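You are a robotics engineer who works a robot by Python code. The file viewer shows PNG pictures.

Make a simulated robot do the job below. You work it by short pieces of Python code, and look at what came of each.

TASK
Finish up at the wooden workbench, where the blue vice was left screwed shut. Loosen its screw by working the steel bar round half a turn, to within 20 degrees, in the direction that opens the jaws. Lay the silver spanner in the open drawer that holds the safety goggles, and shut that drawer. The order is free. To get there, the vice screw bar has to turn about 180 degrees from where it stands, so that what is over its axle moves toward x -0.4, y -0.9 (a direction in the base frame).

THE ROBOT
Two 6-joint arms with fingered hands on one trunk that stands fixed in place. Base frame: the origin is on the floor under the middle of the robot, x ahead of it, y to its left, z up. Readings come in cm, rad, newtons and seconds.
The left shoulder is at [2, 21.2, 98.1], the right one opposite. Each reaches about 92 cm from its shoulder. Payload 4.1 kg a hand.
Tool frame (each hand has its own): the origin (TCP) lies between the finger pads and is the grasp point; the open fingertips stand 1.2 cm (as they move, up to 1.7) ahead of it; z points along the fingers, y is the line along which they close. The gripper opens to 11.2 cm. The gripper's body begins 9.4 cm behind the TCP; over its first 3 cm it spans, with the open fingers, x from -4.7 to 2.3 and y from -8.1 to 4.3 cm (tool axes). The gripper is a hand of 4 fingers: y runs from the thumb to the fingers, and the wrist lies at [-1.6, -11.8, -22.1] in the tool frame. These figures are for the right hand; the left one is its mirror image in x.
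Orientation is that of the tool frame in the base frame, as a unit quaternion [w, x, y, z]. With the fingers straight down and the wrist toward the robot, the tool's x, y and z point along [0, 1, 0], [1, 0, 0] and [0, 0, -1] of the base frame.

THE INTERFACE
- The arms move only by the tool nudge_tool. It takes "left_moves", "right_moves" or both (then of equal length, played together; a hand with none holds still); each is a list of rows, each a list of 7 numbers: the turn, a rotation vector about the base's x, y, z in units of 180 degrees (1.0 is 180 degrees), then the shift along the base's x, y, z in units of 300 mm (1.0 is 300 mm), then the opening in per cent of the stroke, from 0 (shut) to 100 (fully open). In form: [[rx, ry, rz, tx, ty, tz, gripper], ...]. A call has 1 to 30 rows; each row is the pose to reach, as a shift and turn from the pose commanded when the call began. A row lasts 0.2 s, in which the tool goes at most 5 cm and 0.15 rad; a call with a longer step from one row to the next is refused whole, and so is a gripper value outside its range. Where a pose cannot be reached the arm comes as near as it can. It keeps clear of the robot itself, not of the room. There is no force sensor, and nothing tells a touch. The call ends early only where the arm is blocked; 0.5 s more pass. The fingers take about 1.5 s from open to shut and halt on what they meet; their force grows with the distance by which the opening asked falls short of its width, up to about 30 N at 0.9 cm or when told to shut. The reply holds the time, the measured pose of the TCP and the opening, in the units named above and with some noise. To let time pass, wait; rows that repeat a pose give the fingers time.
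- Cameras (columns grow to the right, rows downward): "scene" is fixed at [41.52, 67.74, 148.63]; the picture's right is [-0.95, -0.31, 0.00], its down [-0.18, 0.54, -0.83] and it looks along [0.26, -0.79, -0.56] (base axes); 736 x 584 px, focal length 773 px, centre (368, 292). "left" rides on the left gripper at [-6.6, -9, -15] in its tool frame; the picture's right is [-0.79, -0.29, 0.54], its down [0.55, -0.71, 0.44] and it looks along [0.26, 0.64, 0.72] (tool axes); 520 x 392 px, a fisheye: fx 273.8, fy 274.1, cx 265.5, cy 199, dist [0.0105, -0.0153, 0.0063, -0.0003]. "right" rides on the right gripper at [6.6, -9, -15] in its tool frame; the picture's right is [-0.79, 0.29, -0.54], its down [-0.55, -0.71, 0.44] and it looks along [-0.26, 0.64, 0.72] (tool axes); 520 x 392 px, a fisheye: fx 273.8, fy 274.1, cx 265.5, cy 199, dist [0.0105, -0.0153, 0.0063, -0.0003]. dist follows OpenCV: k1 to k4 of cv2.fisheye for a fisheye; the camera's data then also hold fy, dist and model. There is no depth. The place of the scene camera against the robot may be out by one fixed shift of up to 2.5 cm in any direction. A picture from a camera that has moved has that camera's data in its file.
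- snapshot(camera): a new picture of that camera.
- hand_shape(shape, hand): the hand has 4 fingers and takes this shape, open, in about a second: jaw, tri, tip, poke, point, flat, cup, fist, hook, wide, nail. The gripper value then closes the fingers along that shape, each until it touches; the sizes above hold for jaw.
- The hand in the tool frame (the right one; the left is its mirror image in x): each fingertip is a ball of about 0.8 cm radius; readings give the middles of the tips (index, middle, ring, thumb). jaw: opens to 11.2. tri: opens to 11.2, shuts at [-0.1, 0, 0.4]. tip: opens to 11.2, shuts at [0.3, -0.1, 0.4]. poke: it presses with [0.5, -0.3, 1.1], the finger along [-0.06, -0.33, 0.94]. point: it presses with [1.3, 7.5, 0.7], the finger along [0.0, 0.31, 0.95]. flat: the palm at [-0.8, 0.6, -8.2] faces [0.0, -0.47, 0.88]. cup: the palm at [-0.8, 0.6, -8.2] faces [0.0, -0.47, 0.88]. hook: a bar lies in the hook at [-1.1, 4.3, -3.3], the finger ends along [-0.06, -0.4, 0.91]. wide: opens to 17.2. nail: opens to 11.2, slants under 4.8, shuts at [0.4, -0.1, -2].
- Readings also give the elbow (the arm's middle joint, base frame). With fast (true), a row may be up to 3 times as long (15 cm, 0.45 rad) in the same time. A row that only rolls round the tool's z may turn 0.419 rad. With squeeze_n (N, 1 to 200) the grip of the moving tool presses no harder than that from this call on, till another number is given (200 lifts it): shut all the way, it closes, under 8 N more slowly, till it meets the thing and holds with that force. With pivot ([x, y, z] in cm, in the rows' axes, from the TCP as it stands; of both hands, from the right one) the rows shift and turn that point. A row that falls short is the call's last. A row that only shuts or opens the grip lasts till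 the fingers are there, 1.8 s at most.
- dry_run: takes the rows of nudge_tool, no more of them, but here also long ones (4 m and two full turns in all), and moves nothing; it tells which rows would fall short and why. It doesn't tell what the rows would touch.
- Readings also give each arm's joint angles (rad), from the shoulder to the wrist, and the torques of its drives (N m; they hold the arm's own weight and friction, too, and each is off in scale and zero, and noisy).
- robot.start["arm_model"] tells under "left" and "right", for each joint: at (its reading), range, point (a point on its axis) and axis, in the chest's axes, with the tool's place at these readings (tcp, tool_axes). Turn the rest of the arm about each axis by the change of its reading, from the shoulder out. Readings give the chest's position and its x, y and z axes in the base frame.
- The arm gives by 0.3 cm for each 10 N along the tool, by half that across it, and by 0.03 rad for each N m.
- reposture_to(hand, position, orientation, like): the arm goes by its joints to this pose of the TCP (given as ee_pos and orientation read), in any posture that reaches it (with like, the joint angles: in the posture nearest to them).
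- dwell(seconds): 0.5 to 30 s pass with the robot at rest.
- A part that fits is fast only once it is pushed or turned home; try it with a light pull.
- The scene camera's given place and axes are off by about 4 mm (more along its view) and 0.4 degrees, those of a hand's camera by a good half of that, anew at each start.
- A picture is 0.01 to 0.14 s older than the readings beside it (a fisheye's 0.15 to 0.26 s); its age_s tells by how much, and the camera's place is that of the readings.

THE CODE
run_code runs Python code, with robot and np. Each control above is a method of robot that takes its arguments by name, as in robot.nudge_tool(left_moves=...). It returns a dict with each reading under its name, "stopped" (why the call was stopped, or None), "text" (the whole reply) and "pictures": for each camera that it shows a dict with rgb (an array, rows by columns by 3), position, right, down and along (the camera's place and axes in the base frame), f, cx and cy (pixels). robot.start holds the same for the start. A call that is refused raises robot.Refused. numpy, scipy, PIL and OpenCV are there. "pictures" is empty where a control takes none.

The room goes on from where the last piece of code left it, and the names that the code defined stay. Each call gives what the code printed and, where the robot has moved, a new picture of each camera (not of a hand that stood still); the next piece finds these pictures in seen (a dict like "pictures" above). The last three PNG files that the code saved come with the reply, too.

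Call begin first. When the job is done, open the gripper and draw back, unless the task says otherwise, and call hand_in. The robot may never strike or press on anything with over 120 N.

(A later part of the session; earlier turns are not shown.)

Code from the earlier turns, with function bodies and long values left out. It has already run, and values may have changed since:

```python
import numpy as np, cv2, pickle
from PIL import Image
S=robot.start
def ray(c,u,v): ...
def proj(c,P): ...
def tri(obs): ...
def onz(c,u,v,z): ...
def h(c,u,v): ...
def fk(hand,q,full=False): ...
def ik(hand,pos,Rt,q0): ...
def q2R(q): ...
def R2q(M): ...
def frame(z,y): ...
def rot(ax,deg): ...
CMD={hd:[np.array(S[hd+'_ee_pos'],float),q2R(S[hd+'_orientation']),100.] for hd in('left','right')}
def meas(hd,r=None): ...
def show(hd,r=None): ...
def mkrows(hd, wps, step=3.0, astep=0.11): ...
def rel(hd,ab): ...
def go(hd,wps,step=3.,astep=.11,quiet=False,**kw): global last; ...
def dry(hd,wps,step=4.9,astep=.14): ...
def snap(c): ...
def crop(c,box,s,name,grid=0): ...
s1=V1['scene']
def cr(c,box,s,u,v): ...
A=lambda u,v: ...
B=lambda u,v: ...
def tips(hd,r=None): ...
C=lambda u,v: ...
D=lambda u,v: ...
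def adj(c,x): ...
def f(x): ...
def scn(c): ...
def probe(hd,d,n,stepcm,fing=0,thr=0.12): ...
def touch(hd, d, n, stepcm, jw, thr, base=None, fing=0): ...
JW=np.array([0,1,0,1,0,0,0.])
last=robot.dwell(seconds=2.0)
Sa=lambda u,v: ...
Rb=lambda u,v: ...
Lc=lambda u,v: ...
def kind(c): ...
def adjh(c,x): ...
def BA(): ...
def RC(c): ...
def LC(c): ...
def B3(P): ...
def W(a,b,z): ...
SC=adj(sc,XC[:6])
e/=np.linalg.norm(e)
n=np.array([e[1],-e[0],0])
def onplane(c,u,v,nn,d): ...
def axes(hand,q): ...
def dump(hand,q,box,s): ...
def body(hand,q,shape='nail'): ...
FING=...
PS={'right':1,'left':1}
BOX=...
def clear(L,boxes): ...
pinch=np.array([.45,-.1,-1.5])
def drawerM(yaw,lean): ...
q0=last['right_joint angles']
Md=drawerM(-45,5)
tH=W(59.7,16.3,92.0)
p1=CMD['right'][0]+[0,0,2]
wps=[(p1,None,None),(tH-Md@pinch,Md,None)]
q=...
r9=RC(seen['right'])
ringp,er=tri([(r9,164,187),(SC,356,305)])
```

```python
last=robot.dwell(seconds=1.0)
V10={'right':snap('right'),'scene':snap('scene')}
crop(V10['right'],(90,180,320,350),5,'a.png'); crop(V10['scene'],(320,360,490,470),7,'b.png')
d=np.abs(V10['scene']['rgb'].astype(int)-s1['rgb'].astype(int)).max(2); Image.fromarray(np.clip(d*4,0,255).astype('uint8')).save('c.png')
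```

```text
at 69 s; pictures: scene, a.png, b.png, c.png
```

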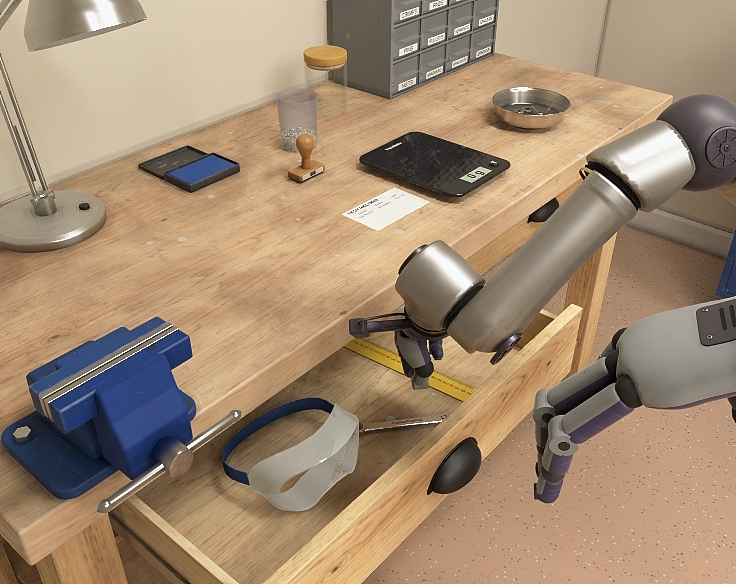

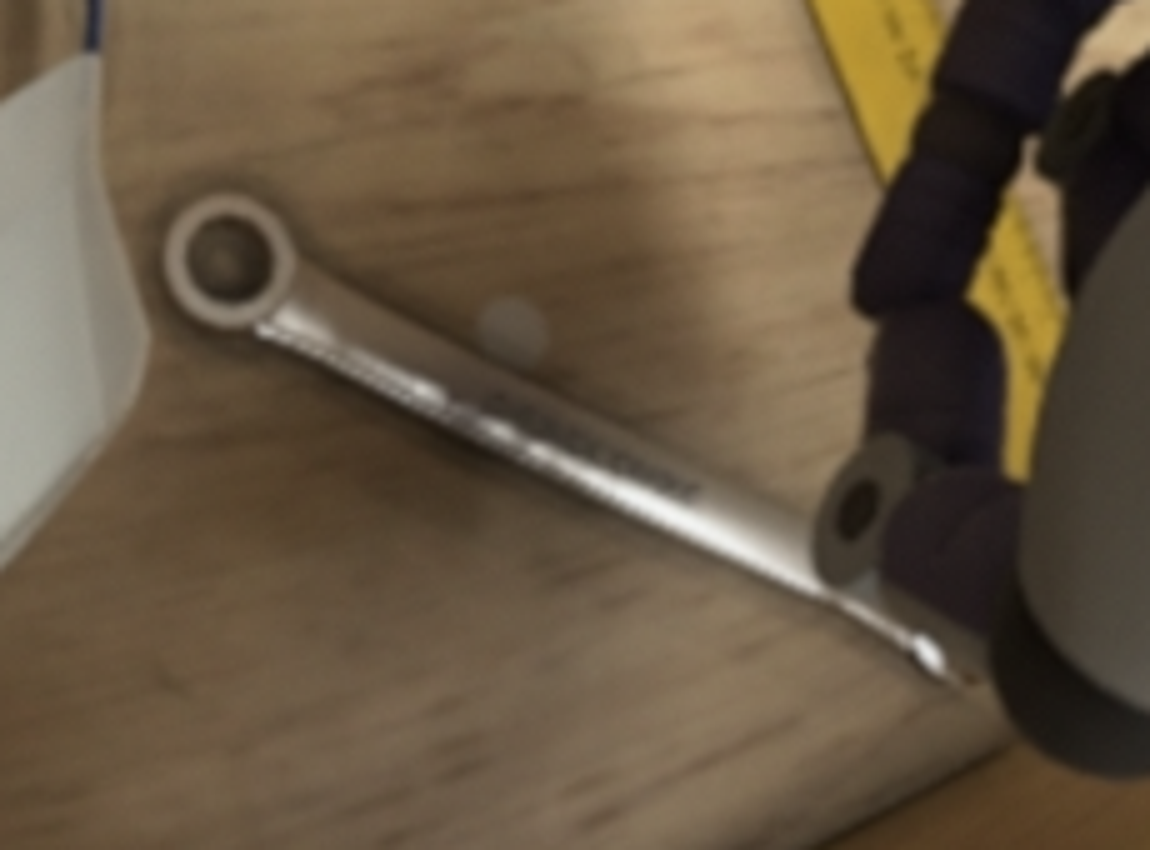

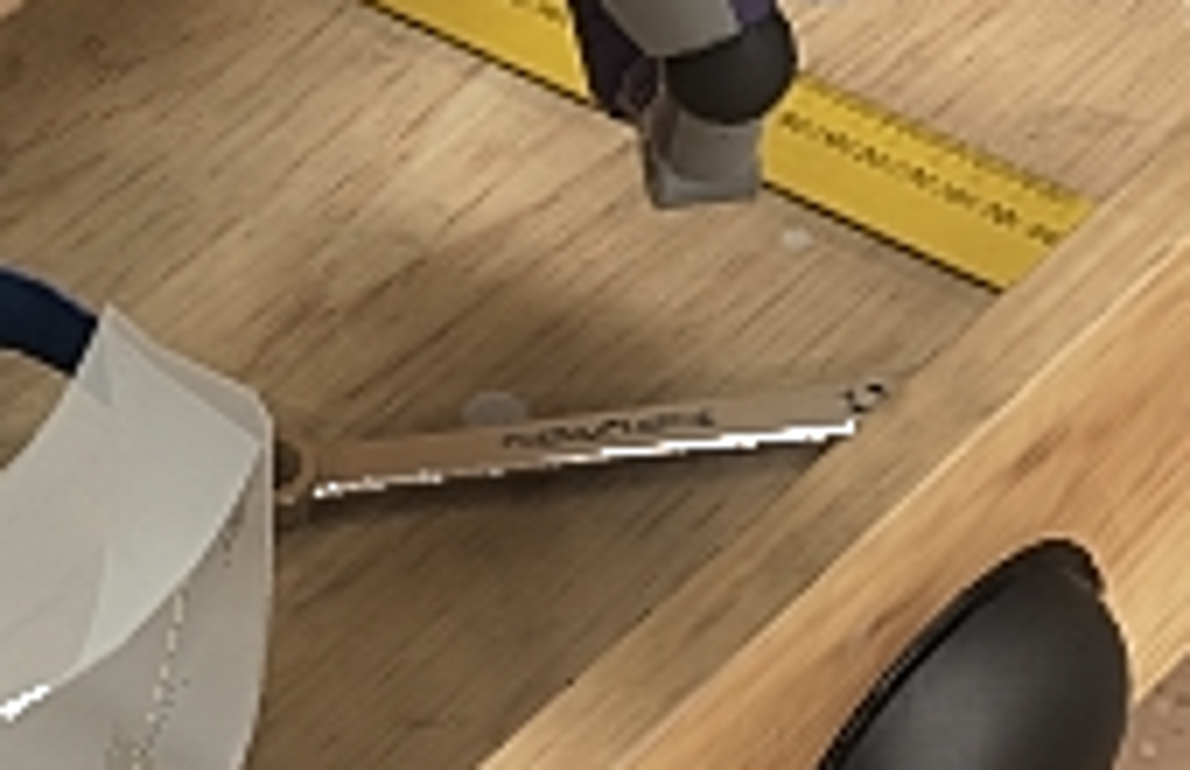

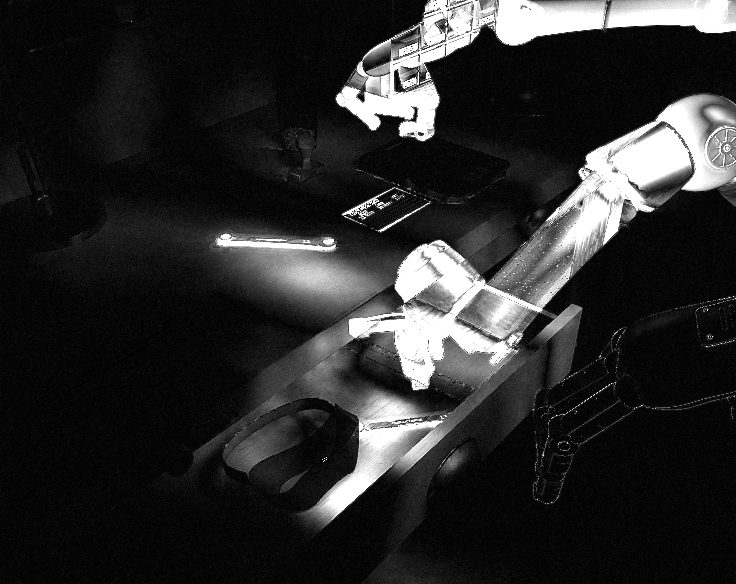

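```python
r10=RC(V10['right']); E=lambda u,v:cr(r10,(90,180),5,u,v); F=lambda u,v:cr(SC,(320,360),7,u,v)
sp,er=tri([E(513,330),F(495,408)]); print('spot',B3(sp),er)
a=onz(*E(230,260),sp[2]+.8); b=onz(*E(800,560),sp[2]+.55); ax=(a-b); ax[2]=0; ax/=np.linalg.norm(ax)
mid=a-7.3*ax; print(B3(a),B3(b),B3(ax),B3(mid),B3(a-16*ax), B3(onz(*F(610,435),sp[2]+.55)))
Mg2=frame([0,0,-1],[ax[1],-ax[0],0])
for lean in (0,3,5):
    M=rot(Mg2[:,0],lean)@Mg2; t=np.array([mid[0],mid[1],sp[2]+.8]); q,er=ik('right',t-M@np.array([.45,-.1,-2.]),M,last['right_joint angles'])
    print(lean,q,er,clear(body('right',q),BOX))
```

```text
spot [61.77  17.745 72.33 ] [0.096 0.096]
[63.548 22.296 73.13 ] [56.52  13.969 72.88 ] [0.645 0.764 0.   ] [58.839 16.718 73.13 ] [53.228 10.069 73.13 ] [59.308 17.419 72.88 ]
0 [-0.415  1.208  0.     1.552 -1.258  1.042  2.503] 2.071580130809925e-14 {'top': (5.6, 'palm'), 'front': (0.1, 'palm'), 'sideR': (17.4, 'palm'), 'sideL': (21.7, 'cam'), 'handle': (3.3, 'palm')}
3 [-0.404  1.193  0.     1.548 -1.218  1.003  2.461] 2.1087986466278725e-14 {'top': (5.4, 'palm'), 'front': (0.6, 'palm'), 'sideR': (17.1, 'palm'), 'sideL': (22.2, 'cam'), 'handle': (3.8, 'palm')}
5 [-0.397  1.184  0.     1.544 -1.19   0.978  2.431] 3.2141200715997295e-14 {'top': (5.2, 'palm'), 'front': (1.0, 'palm'), 'sideR': (17.0, 'palm'), 'sideL': (22.6, 'cam'), 'handle': (4.2, 'palm')}
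at 69 s; pictures: none, as the robot has not moved
```

```python
mid=a-6.9*ax; mid[2]=73.0
Mg3=rot(ax*0+Mg2[:,1],-7)@rot(Mg2[:,0],3)@Mg2
for s in(-7,7):
    M=rot(Mg2[:,1],s)@rot(Mg2[:,0],3)@Mg2; q,er=ik('right',mid-M@np.array([.45,-.1,-2.]),M,last['right_joint angles'])
    c=clear(body('right',q),BOX); print(s,q,er,c, (M@np.array([.7,3.9,.1]))[2],(M@np.array([.7,2.4,.1]))[2])
    if s==-7 or c['front'][0]>best: best=c['front'][0]; Mg3=M
go('right',[(None,None,22)],quiet=True,squeeze_n=8)
go('right',[(mid+[0,0,2.0]-Mg3@np.array([.45,-.1,-2.]),Mg3,None)],step=.9,astep=.05)
print(last['right_fingertips'],np.array([B3(t) for t in tips('right')]))
crop(snap('right'),(130,150,350,350),5,'a.png'); crop(snap('scene'),(320,270,560,470),5,'b.png')
```

```text
-7 [-0.422  1.27   0.     1.351 -1.063  1.133  2.233] 3.9384601746033274e-11 {'top': (4.7, 'palm'), 'front': (1.7, 'flange'), 'sideR': (18.1, 'palm'), 'sideL': (20.4, 'cam'), 'handle': (4.8, 'palm')} -0.3870159531966747 -0.3090971752545709
7 [-0.378  1.155  0.     1.672 -1.404  0.917  2.688] 5.849743253060069e-14 {'top': (5.7, 'palm'), 'front': (-0.2, 'palm'), 'sideR': (16.8, 'palm'), 'sideL': (23.4, 'cam'), 'handle': (3.0, 'palm')} -0.21639887242946818 -0.13848009448736442
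right pos [60.54 -6.98 73.1 ] err [0.025 0.073 0.033] rerr deg [ 0.306 -0.223  0.037] gap 2.44 
  q [-0.435, 1.232, 0.0, 1.36, -1.042, 1.148, 2.208] tau [-7.44, -22.7, 0.1, -5.35, -1.22, 0.47, 0.1] stopped None
[[0.83, 1.89, -2.02], [-1.11, -1.52, -3.5], [-2.74, -2.23, -4.58], [0.01, -2.14, -2.06]] [[60.846 16.088 74.903]
 [57.188 16.903 76.783]
 [55.732 16.182 78.082]
 [57.265 18.08  75.259]]
at 72 s; pictures: scene, right, a.png, b.png
```

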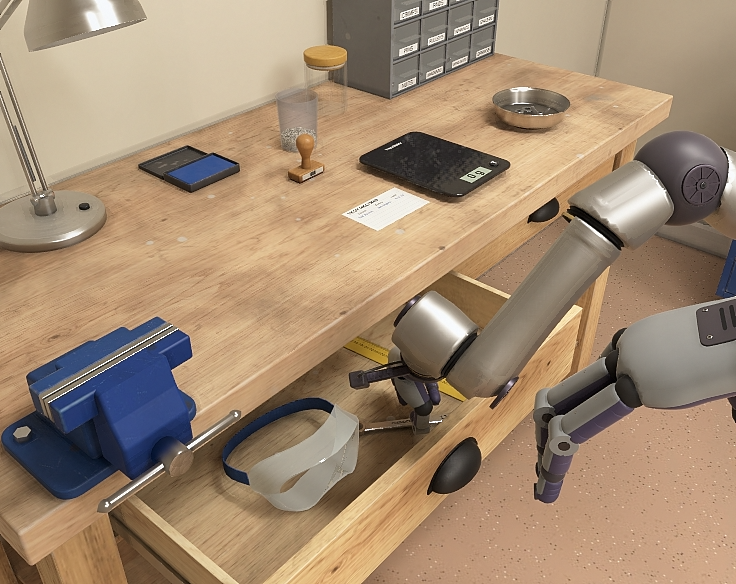

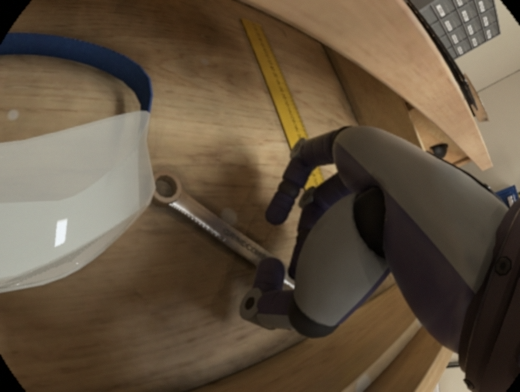

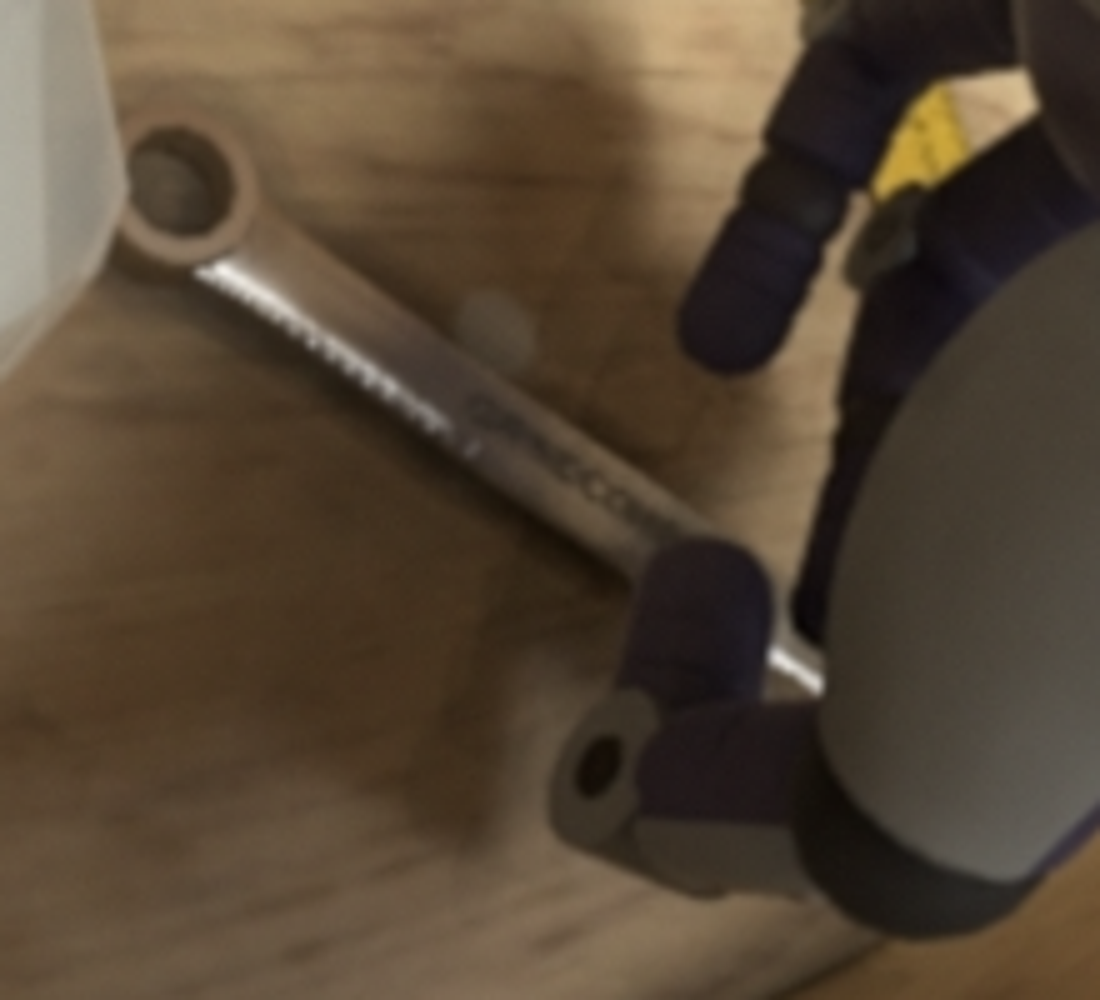

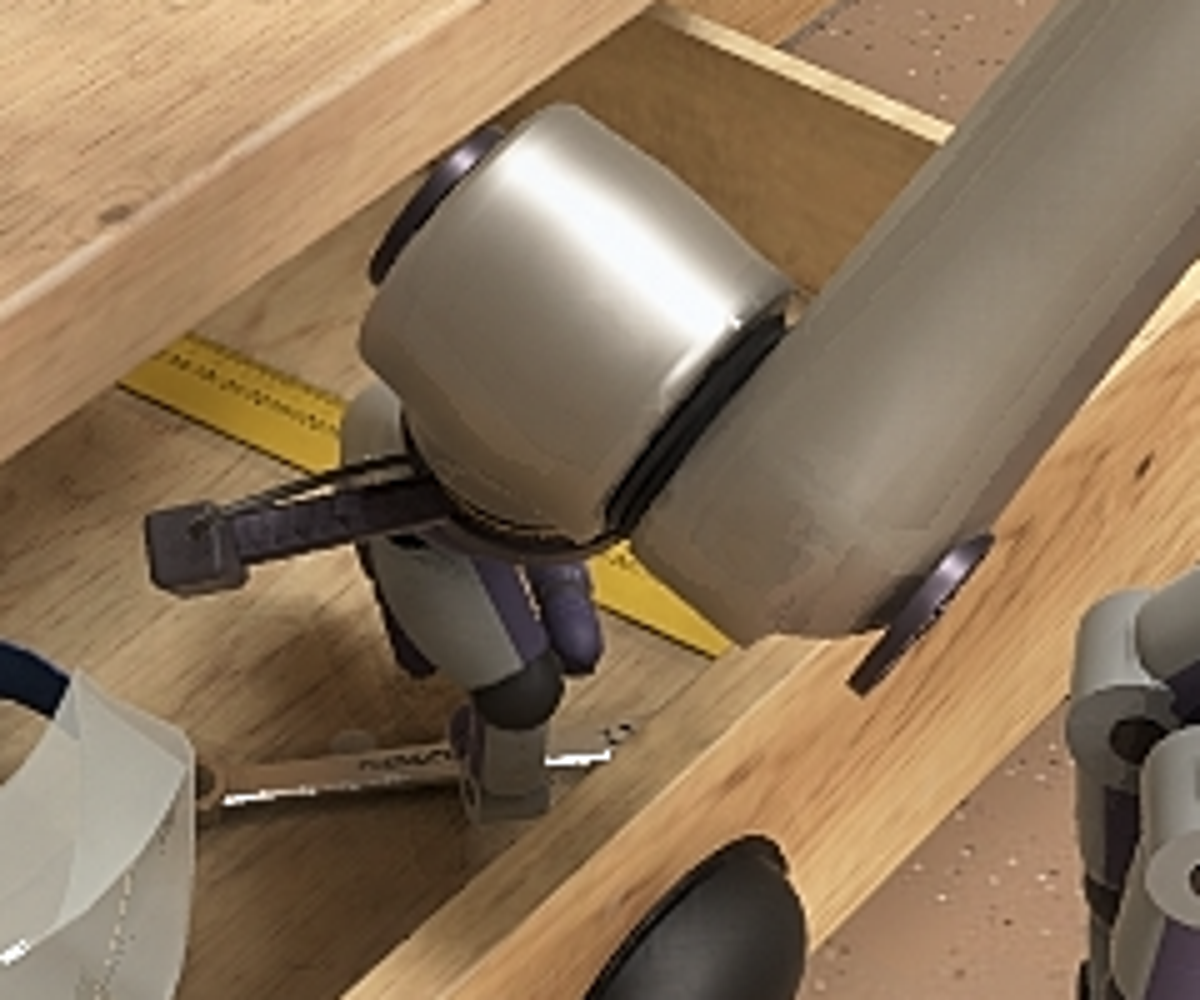

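```python
r11=RC(seen['right']); print(B3(onz(*cr(r11,(130,150),5,620,510),72.8)),B3(mid))
Mg3=rot(Mg2[:,1],-7)@rot(Mg2[:,0],0.3)@Mg2
pc=np.array([.45,-.1,-2.]); 
print(clear(body('right',ik('right',mid-Mg3@pc,Mg3,last['right_joint angles'])[0]),BOX))
go('right',[(mid+[0,0,.7]-Mg3@pc,Mg3,None)],step=.5,astep=.03)
touch('right',[0,0,-1],10,.14,JW,2.6)
print(last['right_fingertips'],np.array([B3(t) for t in tips('right')]))
```

```text
[58.973 16.836 72.8  ] [59.097 17.023 73.   ]
{'top': (4.9, 'palm'), 'front': (1.1, 'flange'), 'sideR': (18.3, 'palm'), 'sideL': (20.0, 'cam'), 'handle': (4.4, 'palm')}
right pos [60.6  -7.13 71.81] err [0.041 0.007 0.041] rerr deg [-0.227 -0.049  0.016] gap 2.44 
  q [-0.436, 1.267, 0.0, 1.363, -1.1, 1.166, 2.262] tau [-8.14, -23.41, 0.17, -5.73, -1.03, 0.71, -0.03] stopped None
0 [62.275 -8.458 73.627] cmd [60.559 -7.137 71.629] dtau [ 0.48  0.98  0.06  0.28 -0.16 -0.15  0.07]
1 [62.445 -8.308 73.247] cmd [60.559 -7.137 71.489] dtau [ 0.57  0.78  0.1   0.08 -0.16 -0.13  0.1 ]
2 [62.505 -8.218 73.277] cmd [60.559 -7.137 71.349] dtau [ 0.72  0.59 -0.15  0.09 -0.14 -0.17  0.14]
3 [62.345 -8.318 73.107] cmd [60.559 -7.137 71.209] dtau [ 0.74  0.74  0.22  0.02 -0.16 -0.15  0.12]
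4 [62.297 -8.341 73.05 ] cmd [60.559 -7.137 71.069] dtau [ 0.74  1.33 -0.02  0.94  0.14 -0.2   0.07]
5 [62.314 -8.365 73.02 ] cmd [60.559 -7.137 70.929] dtau [ 1.16  3.37 -0.02  1.19  0.3  -0.6   0.04]
[[0.83, 1.89, -2.02], [-1.11, -1.52, -3.5], [-2.74, -2.23, -4.58], [0.01, -2.14, -2.06]] [[60.811 15.97  73.02 ]
 [57.082 16.837 74.732]
 [55.583 16.16  76.005]
 [57.21  17.952 73.166]]
at 76 s; pictures: scene, right
```

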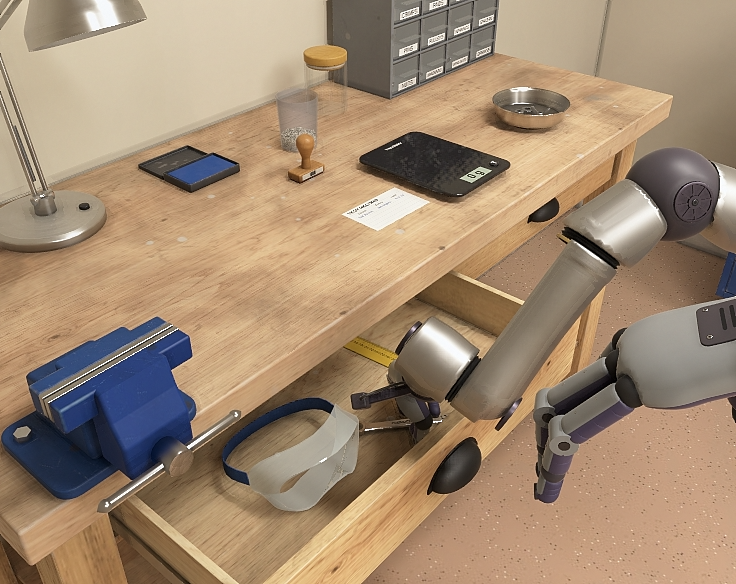

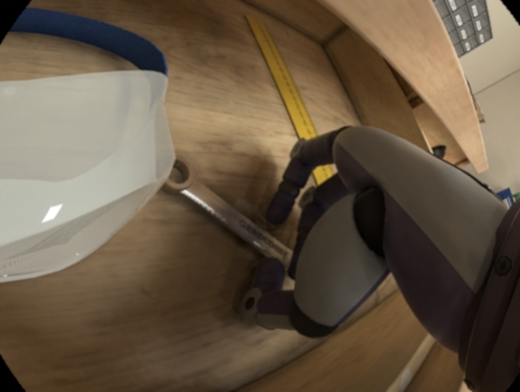

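```python
z0=CMD['right'][0].copy()
go('right',[(None,None,0)],squeeze_n=9)
last=robot.dwell(seconds=1.0); show('right'); print(last['right_fingertips'])
crop(snap('right'),(130,140,350,340),4,'a.png')
go('right',[(z0+[0,0,.5],None,None)],step=.25,quiet=True)
go('right',[(z0+[0,0,1.5],None,None)],step=.5); print(last['right_fingertips'])
crop(snap('right'),(130,140,350,340),4,'c.png'); crop(snap('scene'),(320,360,490,470),7,'b.png')
```

```text
right pos [60.48 -7.16 71.14] err [-0.079 -0.023  0.211] rerr deg [-0.096 -0.135 -0.101] gap 0.88 
  q [-0.433, 1.279, 0.0, 1.365, -1.108, 1.159, 2.276] tau [-7.01, -20.26, 0.21, -4.7, -0.58, 0.19, -0.05] stopped None
right pos [60.49 -7.15 71.17] err [-0.069 -0.013  0.241] rerr deg [-0.096 -0.135 -0.101] gap 0.83 
  q [-0.433, 1.279, 0.0, 1.365, -1.107, 1.159, 2.278] tau [-6.55, -19.99, -0.08, -4.48, -0.73, 0.14, -0.06] stopped None
[[0.84, 1.06, -2.08], [-1.12, -2.1, -5.41], [-2.67, -2.4, -6.29], [0.03, -1.37, -1.98]]
right pos [60.68 -7.04 72.34] err [ 0.121  0.097 -0.089] rerr deg [-0.111 -0.014  0.147] gap 0.71 
  q [-0.442, 1.258, 0.0, 1.363, -1.091, 1.173, 2.253] tau [-7.7, -23.33, 0.05, -6.07, -1.13, 0.69, 0.04] stopped None
[[0.83, 1.04, -2.04], [-1.12, -2.1, -5.41], [-2.67, -2.4, -6.29], [0.02, -1.32, -2.03]]
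at 80 s; pictures: scene, right, a.png, c.png, b.png
```

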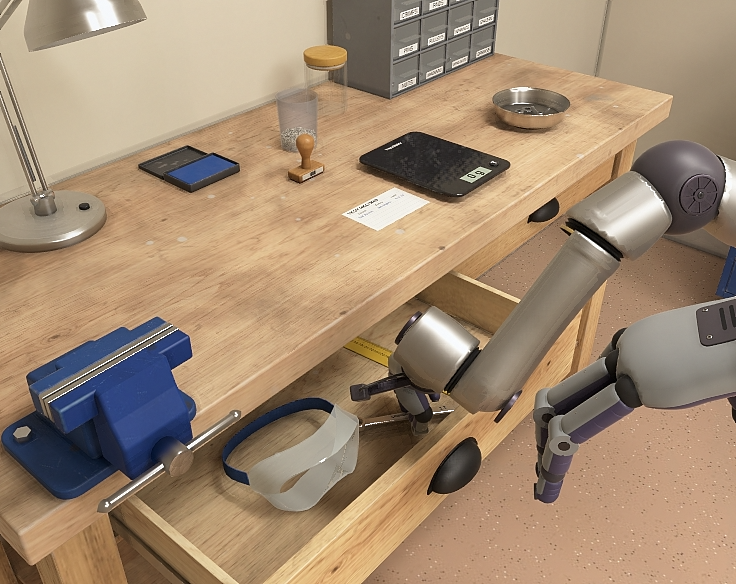

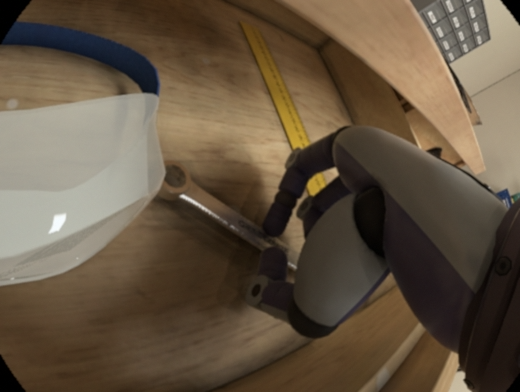

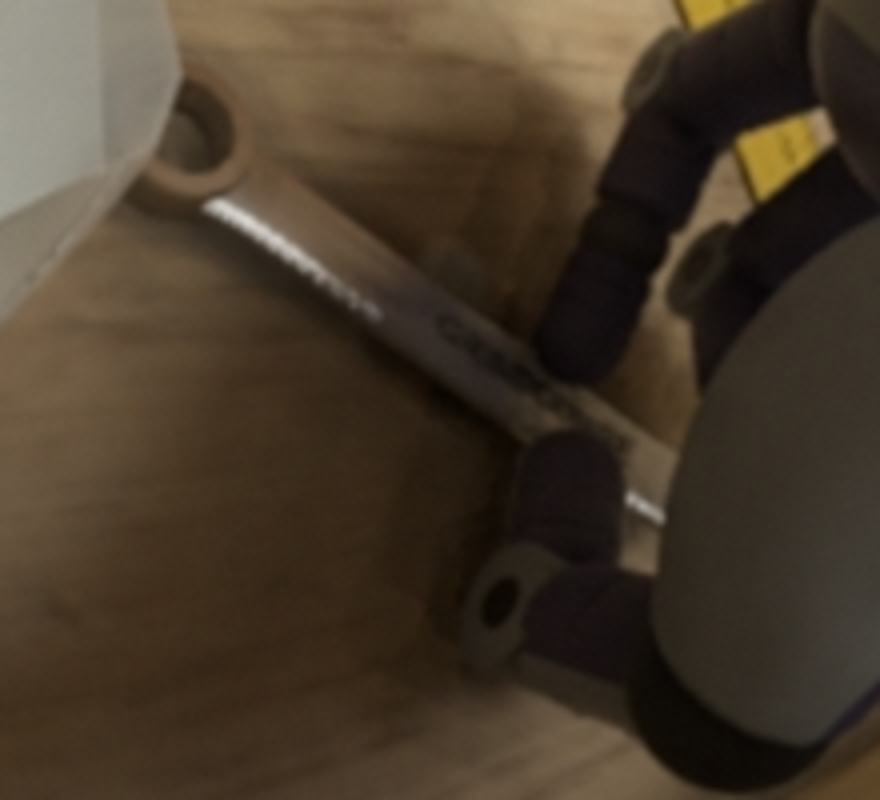

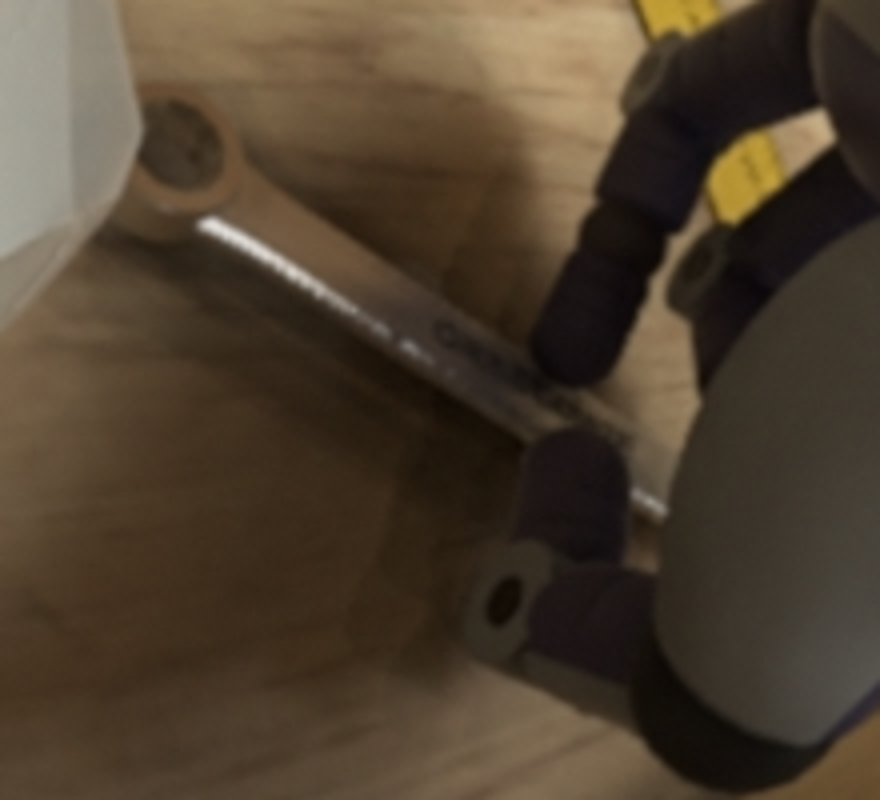

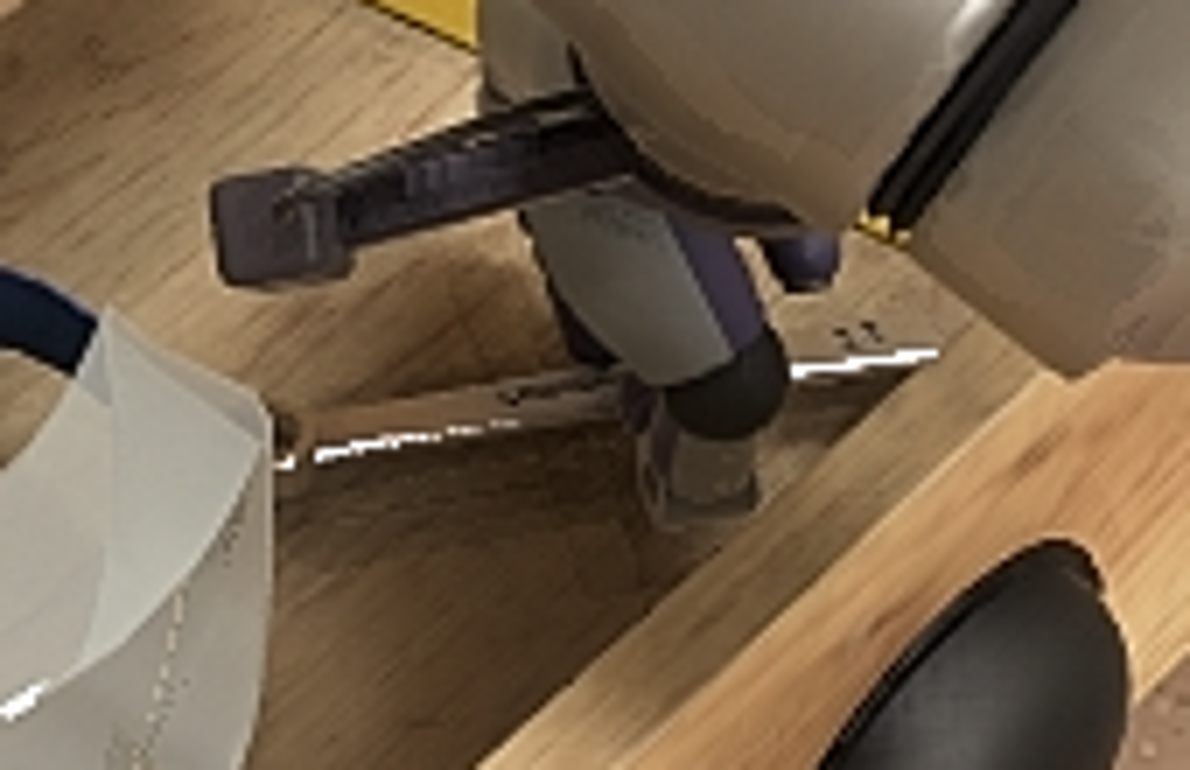

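```python
sh=W(.7,-.6,0)
go('right',[(z0+[0,0,2.2]+sh*.5,None,None),(z0+[0,0,1.2]+sh,None,None),(z0+sh+[0,0,.3],None,None)],step=.45); print(last['right_fingertips'])
go('right',[(None,None,22)])
go('right',[(z0+sh+[0,0,3],None,None)],step=.8,quiet=True)
crop(snap('right'),(130,140,350,340),4,'c.png')
Mo=drawerM(-45,5)
go('right',[(W(59.3,16.3,82)-Mo@pinch,Mo,None),(W(59,16.3,97)-Mo@pinch,Mo,None)],step=1.6)
```

```text
right pos [60.94 -7.86 71.46] err [-0.038  0.098  0.231] rerr deg [-0.2   -0.16   0.017] gap 0.74 
  q [-0.417, 1.271, 0.0, 1.361, -1.115, 1.157, 2.26] tau [-8.06, -21.23, 0.37, -5.07, -0.7, 0.59, -0.04] stopped None
[[0.83, 1.04, -2.04], [-1.12, -2.1, -5.41], [-2.67, -2.4, -6.29], [0.15, -1.28, -2.08]]
right pos [60.97 -7.87 71.33] err [-0.008  0.088  0.101] rerr deg [-0.116 -0.022  0.009] gap 2.48 
  q [-0.417, 1.274, 0.0, 1.361, -1.115, 1.155, 2.26] tau [-7.69, -23.04, 0.18, -5.32, -1.09, 0.66, 0.02] stopped None
right pos [60.32 -7.44 95.46] err [ 0.052  0.147 -0.067] rerr deg [ 0.011 -0.154  0.089] gap 2.48 
  q [-0.557, 0.96, 0.0, 1.145, -0.853, 1.497, 1.955] tau [-7.01, -20.32, 0.07, -6.82, -1.6, 0.33, -0.01] stopped None
at 88 s; pictures: scene, right, c.png
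```

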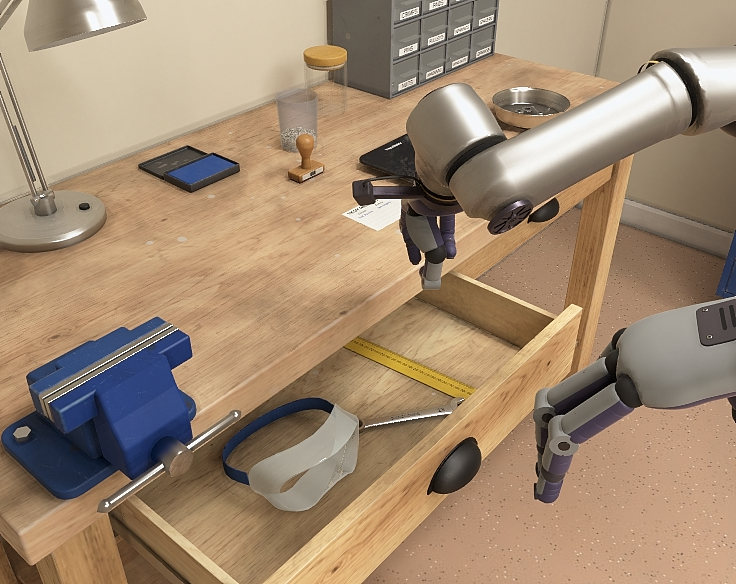

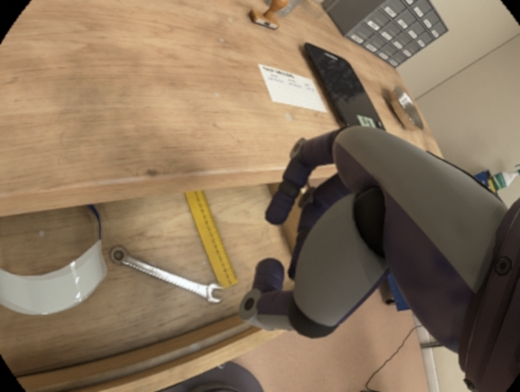

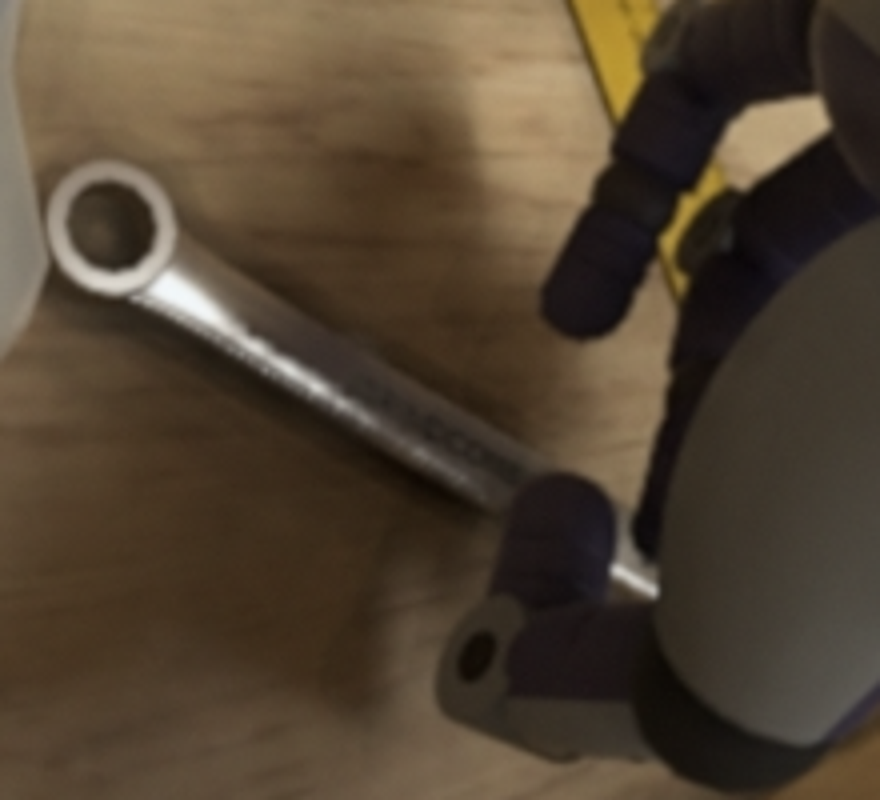

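```python
for uv in [(380,195),(500,105),(635,5)]: print('bottom of other front',B3(onz(SC,*Sa(*uv)[1:],70.95)))
print('handle1',B3(onplane(SC,428,494,n,48.7)),B3(onplane(SC,475,438,n,48.7)))
print('handle2',B3(onz(SC,529,222,onplane(SC,428,494,n,48.7)[2])))
FING['fist']=[('pip',1,3.4,-2.4,1.1),('pipr',-3.3,3,-2.8,1.1),('th',0,-4.3,-6.3,1.6)]
def pushM(pitch,roll=0): 
    M=rot(e,-pitch)@frame([0,0,-1],n); return rot(n,roll)@M
kn=np.array([0,3.4,-2.4])
for pitch in(45,55):
  q=last['right_joint angles']
  for t in [W(42,11,97),W(42,11,77),W(47.6,11,77),W(60,11,77),W(71,11,77)]:
    M=pushM(pitch); q,er=ik('right',t-M@kn,M,q); print(pitch,B3(t),q.round(2),round(er,2),clear(body('right',q,'fist'),BOX)['top'])
```

```text
bottom of other front [ 73.371 -20.406  70.95 ]
bottom of other front [ 73.382 -28.268  70.95 ]
bottom of other front [ 73.348 -37.74   70.95 ]
handle1 [48.7  26.98 74.84] [48.7   17.326 76.722]
handle2 [ 73.522 -37.995  74.84 ]
45 [42. 11. 97.] [-0.89  0.8   0.    2.57 -1.74  1.61  3.  ] 2.55 (25.7, 'pip')
45 [42. 11. 77.] [-0.66  1.27  0.    2.38 -1.94  1.64  3.  ] 7.5 (22.5, 'pip')
45 [47.6 11.  77. ] [-0.22  1.33  0.    2.44 -2.56  2.01  3.  ] 4.74 (17.8, 'pipr')
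45 [60. 11. 77.] [-0.11  1.3   0.    2.14 -2.59  1.83  2.98] 0.0 (8.9, 'pip')
45 [71. 11. 77.] [ 0.01  1.29  0.    1.8  -2.74  1.52  2.8 ] 0.0 (1.0, 'palm')
55 [42. 11. 97.] [-0.86  0.86  0.    2.57 -1.78  1.75  3.  ] 3.69 (25.5, 'pip')
55 [42. 11. 77.] [-0.41  1.37  0.    2.44 -2.32  2.01  3.  ] 8.37 (20.8, 'pipr')
55 [47.6 11.  77. ] [-0.3   1.36  0.    2.35 -2.41  2.01  3.  ] 5.73 (17.0, 'pipr')
55 [60. 11. 77.] [-0.07  1.41  0.    2.05 -2.67  2.01  2.96] 0.34 (8.7, 'pip')
55 [71. 11. 77.] [ 0.05  1.4   0.    1.7  -2.83  1.7   2.8 ] 0.0 (2.2, 'palm')
at 88 s; pictures: none, as the robot has not moved
```

```python
VICE={'vice':([63,44,88],[82,60,102]),'bar':([58,43,91],[63,61,94.5])}
# which side the left forearm plate is on
print('left a5',axes('left',S['left_joint angles'])[5],'right a5',axes('right',S['right_joint angles'])[5])
PS['left']=-1
for hd,ee in(('right',10),('left',12)):
  for pit in([15,20,25,35,45,50],[30,30,35,40,50,55]):
    q=last[hd+'_joint angles']
    for t,pitch in zip([W(43,ee,95),W(43,ee,77),W(47.6,ee,77),W(56,ee,77),W(65,ee,76.5),W(72.3,ee,76)],pit):
        M=pushM(pitch); q,er=ik(hd,t-M@kn,M,q); c=clear(body(hd,q,'fist'),{**BOX,**VICE}); print(hd,pitch,B3(t),q.round(2),round(er,2),c['top'],c['bar'])
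```

```text
left a5 [0.505 0.757 0.415] right a5 [-0.557  0.737 -0.384]
right 15 [43. 10. 95.] [-0.77  0.47  0.    2.57 -1.71  1.06  2.65] 0.39 (24.6, 'pip') (34.0, 'pip')
right 20 [43. 10. 77.] [-0.55  1.    0.    2.52 -2.08  1.26  3.  ] 3.58 (23.1, 'pip') (33.4, 'palm')
right 25 [47.6 10.  77. ] [-0.4   1.05  0.    2.48 -2.25  1.42  3.  ] 2.84 (18.8, 'pip') (32.5, 'palm')
right 35 [56. 10. 77.] [-0.18  1.18  0.    2.32 -2.5   1.68  3.  ] 0.7 (12.0, 'pip') (32.2, 'palm')
right 45 [65.  10.  76.5] [-0.02  1.29  0.    2.01 -2.7   1.71  2.89] 0.0 (6.1, 'pip') (29.7, 'cam')
right 50 [72.3 10.  76. ] [ 0.07  1.36  0.    1.71 -2.82  1.59  2.8 ] 0.0 (1.7, 'palm') (28.9, 'cam')
right 30 [43. 10. 95.] [-0.82  0.65  0.    2.57 -1.75  1.33  2.85] 2.18 (24.1, 'pip') (32.8, 'pip')
right 30 [43. 10. 77.] [-0.58  1.09  0.    2.49 -2.05  1.42  3.  ] 5.25 (22.3, 'pip') (32.6, 'palm')
right 35 [47.6 10.  77. ] [-0.36  1.16  0.    2.47 -2.33  1.65  3.  ] 4.24 (18.1, 'pipr') (32.4, 'palm')
right 40 [56. 10. 77.] [-0.16  1.24  0.    2.3  -2.54  1.81  3.  ] 0.99 (11.9, 'pip') (32.3, 'palm')
right 50 [65.  10.  76.5] [-0.    1.35  0.    1.97 -2.75  1.81  2.88] 0.0 (6.1, 'pip') (30.4, 'cam')
right 55 [72.3 10.  76. ] [ 0.08  1.42  0.    1.65 -2.86  1.66  2.79] 0.1 (2.2, 'palm') (29.6, 'cam')
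left 15 [43. 12. 95.] [-0.52  0.46  0.    2.5  -2.62  0.66  2.57] 0.0 (24.8, 'pip') (30.6, 'pipr')
left 20 [43. 12. 77.] [-0.39  1.08  0.    2.51 -2.86  1.34  2.81] 1.76 (24.3, 'pip') (33.0, 'palm')
left 25 [47.6 12.  77. ] [-0.39  1.13  0.    2.36 -2.86  1.32  2.79] 2.22 (19.8, 'pip') (31.3, 'palm')
left 35 [56. 12. 77.] [-0.39  1.24  0.    2.07 -2.86  1.31  2.76] 3.22 (11.8, 'pip') (28.9, 'elb')
left 45 [65.  12.  76.5] [-0.38  1.41  0.    1.66 -2.86  1.23  2.72] 4.26 (5.6, 'palm') (26.5, 'elb')
left 50 [72.3 12.  76. ] [-0.37  1.57  0.    1.23 -2.86  1.05  2.67] 4.6 (0.6, 'palm') (25.3, 'elb')
left 30 [43. 12. 95.] [-0.85  0.61  0.    2.41  0.67 -0.97 -0.45] 0.0 (24.8, 'pip') (30.7, 'pipr')
left 30 [43. 12. 77.] [-0.71  1.24  0.    2.41  0.42 -1.52 -0.14] 0.0 (24.5, 'pip') (33.0, 'palm')
left 35 [47.6 12.  77. ] [-0.65  1.27  0.    2.26  0.36 -1.51 -0.21] 0.0 (20.1, 'pip') (31.0, 'palm')
left 40 [56. 12. 77.] [-0.58  1.31  0.    1.98  0.27 -1.36 -0.3 ] 0.0 (12.3, 'pip') (28.4, 'palm')
left 50 [65.  12.  76.5] [-0.51  1.47  0.    1.58  0.16 -1.3  -0.34] 0.0 (6.1, 'pip') (28.0, 'palm')
left 55 [72.3 12.  76. ] [-0.47  1.63  0.    1.16  0.1  -1.12 -0.36] 0.0 (2.3, 'palm') (28.4, 'palm')
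at 88 s; pictures: none, as the robot has not moved
```

```python
HUB=W(60.9,51.85,92.6)
FING['point']=[('pipm',-1.1,3.2,-2.6,1.1),('pipr',-3.3,3,-2.8,1.1),('th',0,-4.3,-6.3,1.6)]
FING['poke']=FING['point']
def fingerM(shape,pitch,roll,yaw=0):
    # finger along n, palm down, then rolled about the finger, pitched down, yawed
    a0={'point':18,'poke':-19}[shape]
    M=rot(e,-90)@frame([0,0,-1],n); M=rot(e,a0)@M
    return rot([0,0,1],yaw)@rot(e,pitch)@rot(n,roll)@M
TIP={'point':np.array([-1.3,7.3,0.]),'poke':np.array([-.6,0,.4])}
print(fingerM('point',0,0)@[0,.31,.95],n)
def arcpt(a,r=6.,dn=1.2): return HUB+rot(n,a)@(-r*e)+dn*n
for shape in('point','poke'):
 for pitch in(10,25):
  for roll in(-90,-45,0,45,90):
    M=fingerM(shape,pitch,roll); q=np.array([-.5,1.2,0,1.8,.3,-1.,-.3]); o=[]
    for a in(-15,45,90,135,175):
        q,er=ik('left',arcpt(a)-M@TIP[shape],M,q); o.append((q.copy(),er))
    Q=np.array([x[0] for x in o]); print(shape,pitch,roll,'err %.2f'%max(x[1] for x in o),Q.min(0).round(2),Q.max(0).round(2))
```

```text
[ 0.924 -0.38   0.001] [ 0.925 -0.38   0.   ]
point 10 -90 err 0.00 [-0.18  0.84  0.    1.74 -0.08 -1.1   1.08] [ 0.07  0.99  0.    1.9   0.21 -0.87  1.2 ]
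point 10 -45 err 0.00 [-0.    0.96  0.    1.67 -0.43 -1.37  0.47] [ 0.22  1.13  0.    1.91 -0.17 -1.16  0.61]
point 10 0 err 0.00 [ 0.19  0.98  0.    1.44 -0.89 -1.34 -0.12] [ 0.38  1.17  0.    1.81 -0.63 -1.18  0.14]
point 10 45 err 0.00 [ 0.29  0.91  0.    1.14 -1.36 -1.15 -0.58] [ 0.46  1.15  0.    1.66 -1.05 -1.1  -0.18]
point 10 90 err 0.00 [ 0.27  0.8   0.    0.99 -1.75 -0.99 -1.05] [ 0.45  1.05  0.    1.59 -1.36 -0.85 -0.55]
point 25 -90 err 0.00 [-0.21  0.72  0.    1.61  0.22 -0.68  0.65] [ 0.01  0.87  0.    1.78  0.6  -0.42  0.9 ]
point 25 -45 err 0.00 [-0.06  0.79  0.    1.72 -0.35 -1.01  0.36] [ 0.17  0.95  0.    1.93 -0.02 -0.79  0.55]
point 25 0 err 0.00 [ 0.14  0.8   0.    1.54 -0.95 -1.01 -0.09] [ 0.35  0.99  0.    1.87 -0.58 -0.86  0.22]
point 25 45 err 0.00 [ 0.25  0.79  0.    1.15 -1.61 -0.88 -0.38] [ 0.44  1.03  0.    1.66 -1.19 -0.79  0.11]
point 25 90 err 0.07 [ 0.25  0.78  0.    0.4  -2.26 -1.11 -0.55] [ 0.43  1.21  0.    1.41 -1.76 -0.68  0.14]
poke 10 -90 err 0.00 [-0.29  1.05  0.    1.27  0.77 -1.26  0.6 ] [-0.08  1.19  0.    1.41  0.95 -1.06  0.7 ]
poke 10 -45 err 0.00 [-0.12  1.25  0.    1.21  0.04 -1.76  0.42] [ 0.09  1.42  0.    1.48  0.21 -1.55  0.49]
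poke 10 0 err 0.00 [ 0.16  1.31  0.    0.66 -0.74 -1.84 -0.05] [ 0.32  1.62  0.    1.36 -0.66 -1.58  0.3 ]
poke 10 45 err 3.69 [ 0.33  1.31  0.    0.43 -1.4  -1.64 -0.21] [ 0.44  1.62  0.    0.97 -1.37 -1.54  0.12]
poke 10 90 err 5.62 [ 0.34  1.34  0.    0.42 -2.02 -1.57 -0.28] [ 0.45  1.43  0.    0.42 -1.98 -1.49 -0.16]
poke 25 -90 err 0.00 [-0.3   0.98  0.    1.21  0.98 -1.13  0.17] [-0.09  1.11  0.    1.35  1.14 -0.93  0.32]
poke 25 -45 err 0.00 [-0.14  1.09  0.    1.42  0.07 -1.58  0.26] [ 0.07  1.25  0.    1.64  0.27 -1.36  0.33]
poke 25 0 err 0.00 [ 0.15  1.12  0.    1.17 -0.8  -1.64 -0.08] [ 0.33  1.32  0.    1.6  -0.64 -1.46  0.18]
poke 25 45 err 2.53 [ 0.32  1.15  0.    0.44 -1.54 -1.49 -0.09] [ 0.45  1.55  0.    1.16 -1.46 -1.43  0.33]
poke 25 90 err 6.55 [ 0.31  1.29  0.    0.4  -2.15 -1.54 -0.01] [ 0.43  1.38  0.    0.41 -2.11 -1.46  0.12]
at 88 s; pictures: none, as the robot has not moved
```

```python
ee=33
q=np.array([-.6,.6,0,2.3,.6,-.97,-.45]); QS=[]
for t,pitch in zip([W(40,ee,97),W(42,ee,77),W(47.6,ee,77),W(56,ee,77),W(65,ee,76.5),W(72.3,ee,76)],[45,45,45,50,55,58]):
    M=pushM(pitch); q,er=ik('left',t-M@kn,M,q); QS.append(q); c=clear(body('left',q,'fist'),{**BOX,**VICE}); print(pitch,B3(t),q.round(2),round(er,2),c['top'],c['bar'],c['vice'])
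qa=np.array(last['left_joint angles'])
for s in np.linspace(0,1,6):
    qq=qa+(QS[0]-qa)*s; print(B3(fk('left',qq)[0]),clear(body('left',qq,'fist'),BOX)['front'])
Mpark=rot([0,0,1],-10)@frame([0,0,-1],[1,0,0])
go('right',[(CMD['right'][0]+[-2,-2,8],None,None),([50,-27,112],Mpark,None)],step=3.5)
last=robot.hand_shape(shape='fist',hand='left'); print(last['left_fingertips'])
```

```text
45 [40. 33. 97.] [-0.11  0.41  0.    2.57 -0.22 -1.06 -0.3 ] 2.72 (26.2, 'pip') (16.4, 'pipr') (21.2, 'pipr')
45 [42. 33. 77.] [ 0.16  1.13  0.    2.48 -0.47 -1.72 -0.55] 0.0 (25.5, 'pip') (21.6, 'pipr') (24.3, 'pipr')
45 [47.6 33.  77. ] [ 0.07  1.13  0.    2.3  -0.38 -1.58 -0.45] 0.0 (20.1, 'pip') (17.9, 'palm') (19.8, 'pipr')
50 [56. 33. 77.] [ 0.    1.22  0.    1.99 -0.35 -1.46 -0.35] 0.0 (12.3, 'pip') (12.6, 'palm') (14.3, 'pipr')
55 [65.  33.  76.5] [-0.05  1.38  0.    1.58 -0.35 -1.3  -0.26] 0.0 (6.1, 'pip') (11.3, 'palm') (10.2, 'palm')
58 [72.3 33.  76. ] [-0.08  1.55  0.    1.14 -0.36 -1.1  -0.17] 0.0 (2.6, 'palm') (12.3, 'palm') (10.1, 'palm')
[ 21.78   41.593 109.942] (36.8, 'pip')
[ 28.85   37.133 105.509] (29.5, 'pip')
[ 34.221  33.449 101.649] (24.1, 'pip')
[38.123 31.411 98.463] (19.9, 'pipr')
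[40.554 31.502 95.76 ] (17.1, 'pipr')
[41.254 33.681 93.358] (15.1, 'pip')
right pos [ 50.07 -26.82 112.01] err [0.07 0.18 0.01] rerr deg [-0.088 -0.074  0.345] gap 2.48 
  q [-0.325, 0.099, 0.0, 1.782, -0.784, 0.869, 0.777] tau [-3.8, -8.41, 0.24, -7.86, -1.23, -0.53, 0.03] stopped None
[[-0.57, -2.12, -4.8], [0.99, -2.24, -4.28], [2.73, -2.62, -4.91], [-2.32, 2.28, -2.09]]
at 93 s; pictures: scene, right, left
```

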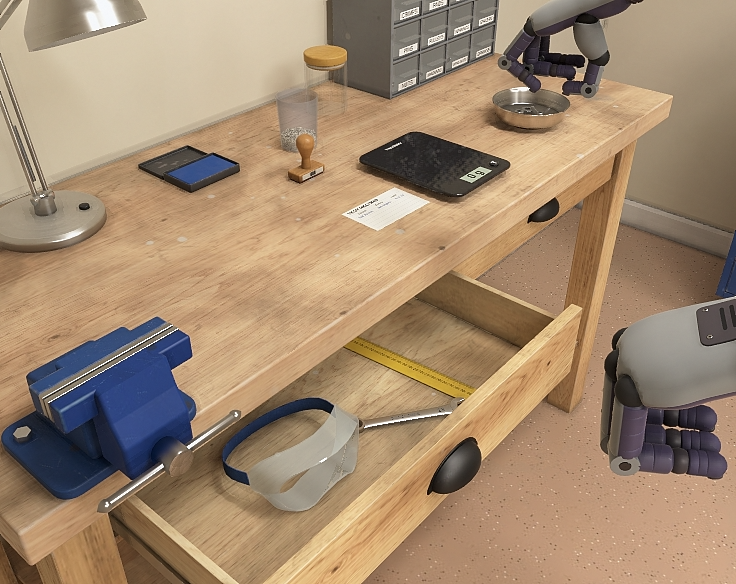

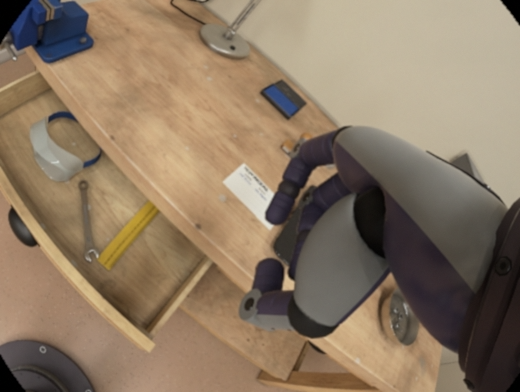

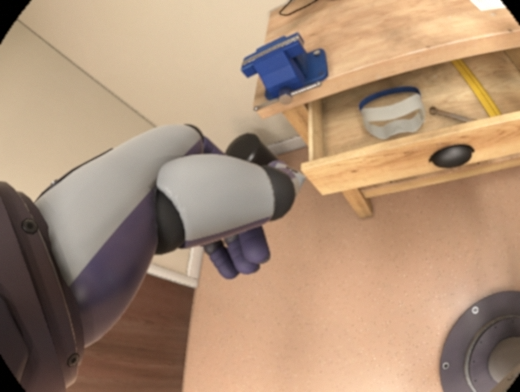

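```python
M=pushM(35); t=W(45,34,96); q,er=ik('left',t-M@kn,M,QS[1]); print(q,er)
def repost(hd,p,M,q):
    global last
    last=robot.reposture_to(hand=hd,position=[float(x) for x in p],orientation=R2q(M),like=[float(x) for x in q])
    CMD[hd]=[np.array(p,float),M.copy(),CMD[hd][2]]; show(hd)
qa=np.array(last['left_joint angles'])
print([clear(body('left',qa+(q-qa)*s,'fist'),BOX)['front'] for s in np.linspace(0,1,6)])
if er<.05: repost('left',t-M@kn,M,q)
```

```text
[-0.147  0.435  0.     2.443 -0.133 -0.882 -0.318] 3.5726457904666628e-12
[(36.8, 'pip'), (29.7, 'pip'), (24.2, 'pip'), (19.6, 'pipr'), (16.1, 'pipr'), (12.9, 'pip')]
left pos [53.17 14.81 92.2 ] err [-0.078 -0.05   0.116] rerr deg [ 0.135  0.063 -0.261] gap 0.01 
  q [-0.145, 0.433, 0.0, 2.443, -0.141, -0.881, -0.318] tau [-4.84, -12.07, 0.26, -4.45, -0.62, -1.35, -0.02] stopped None
at 95 s; pictures: scene, left
```

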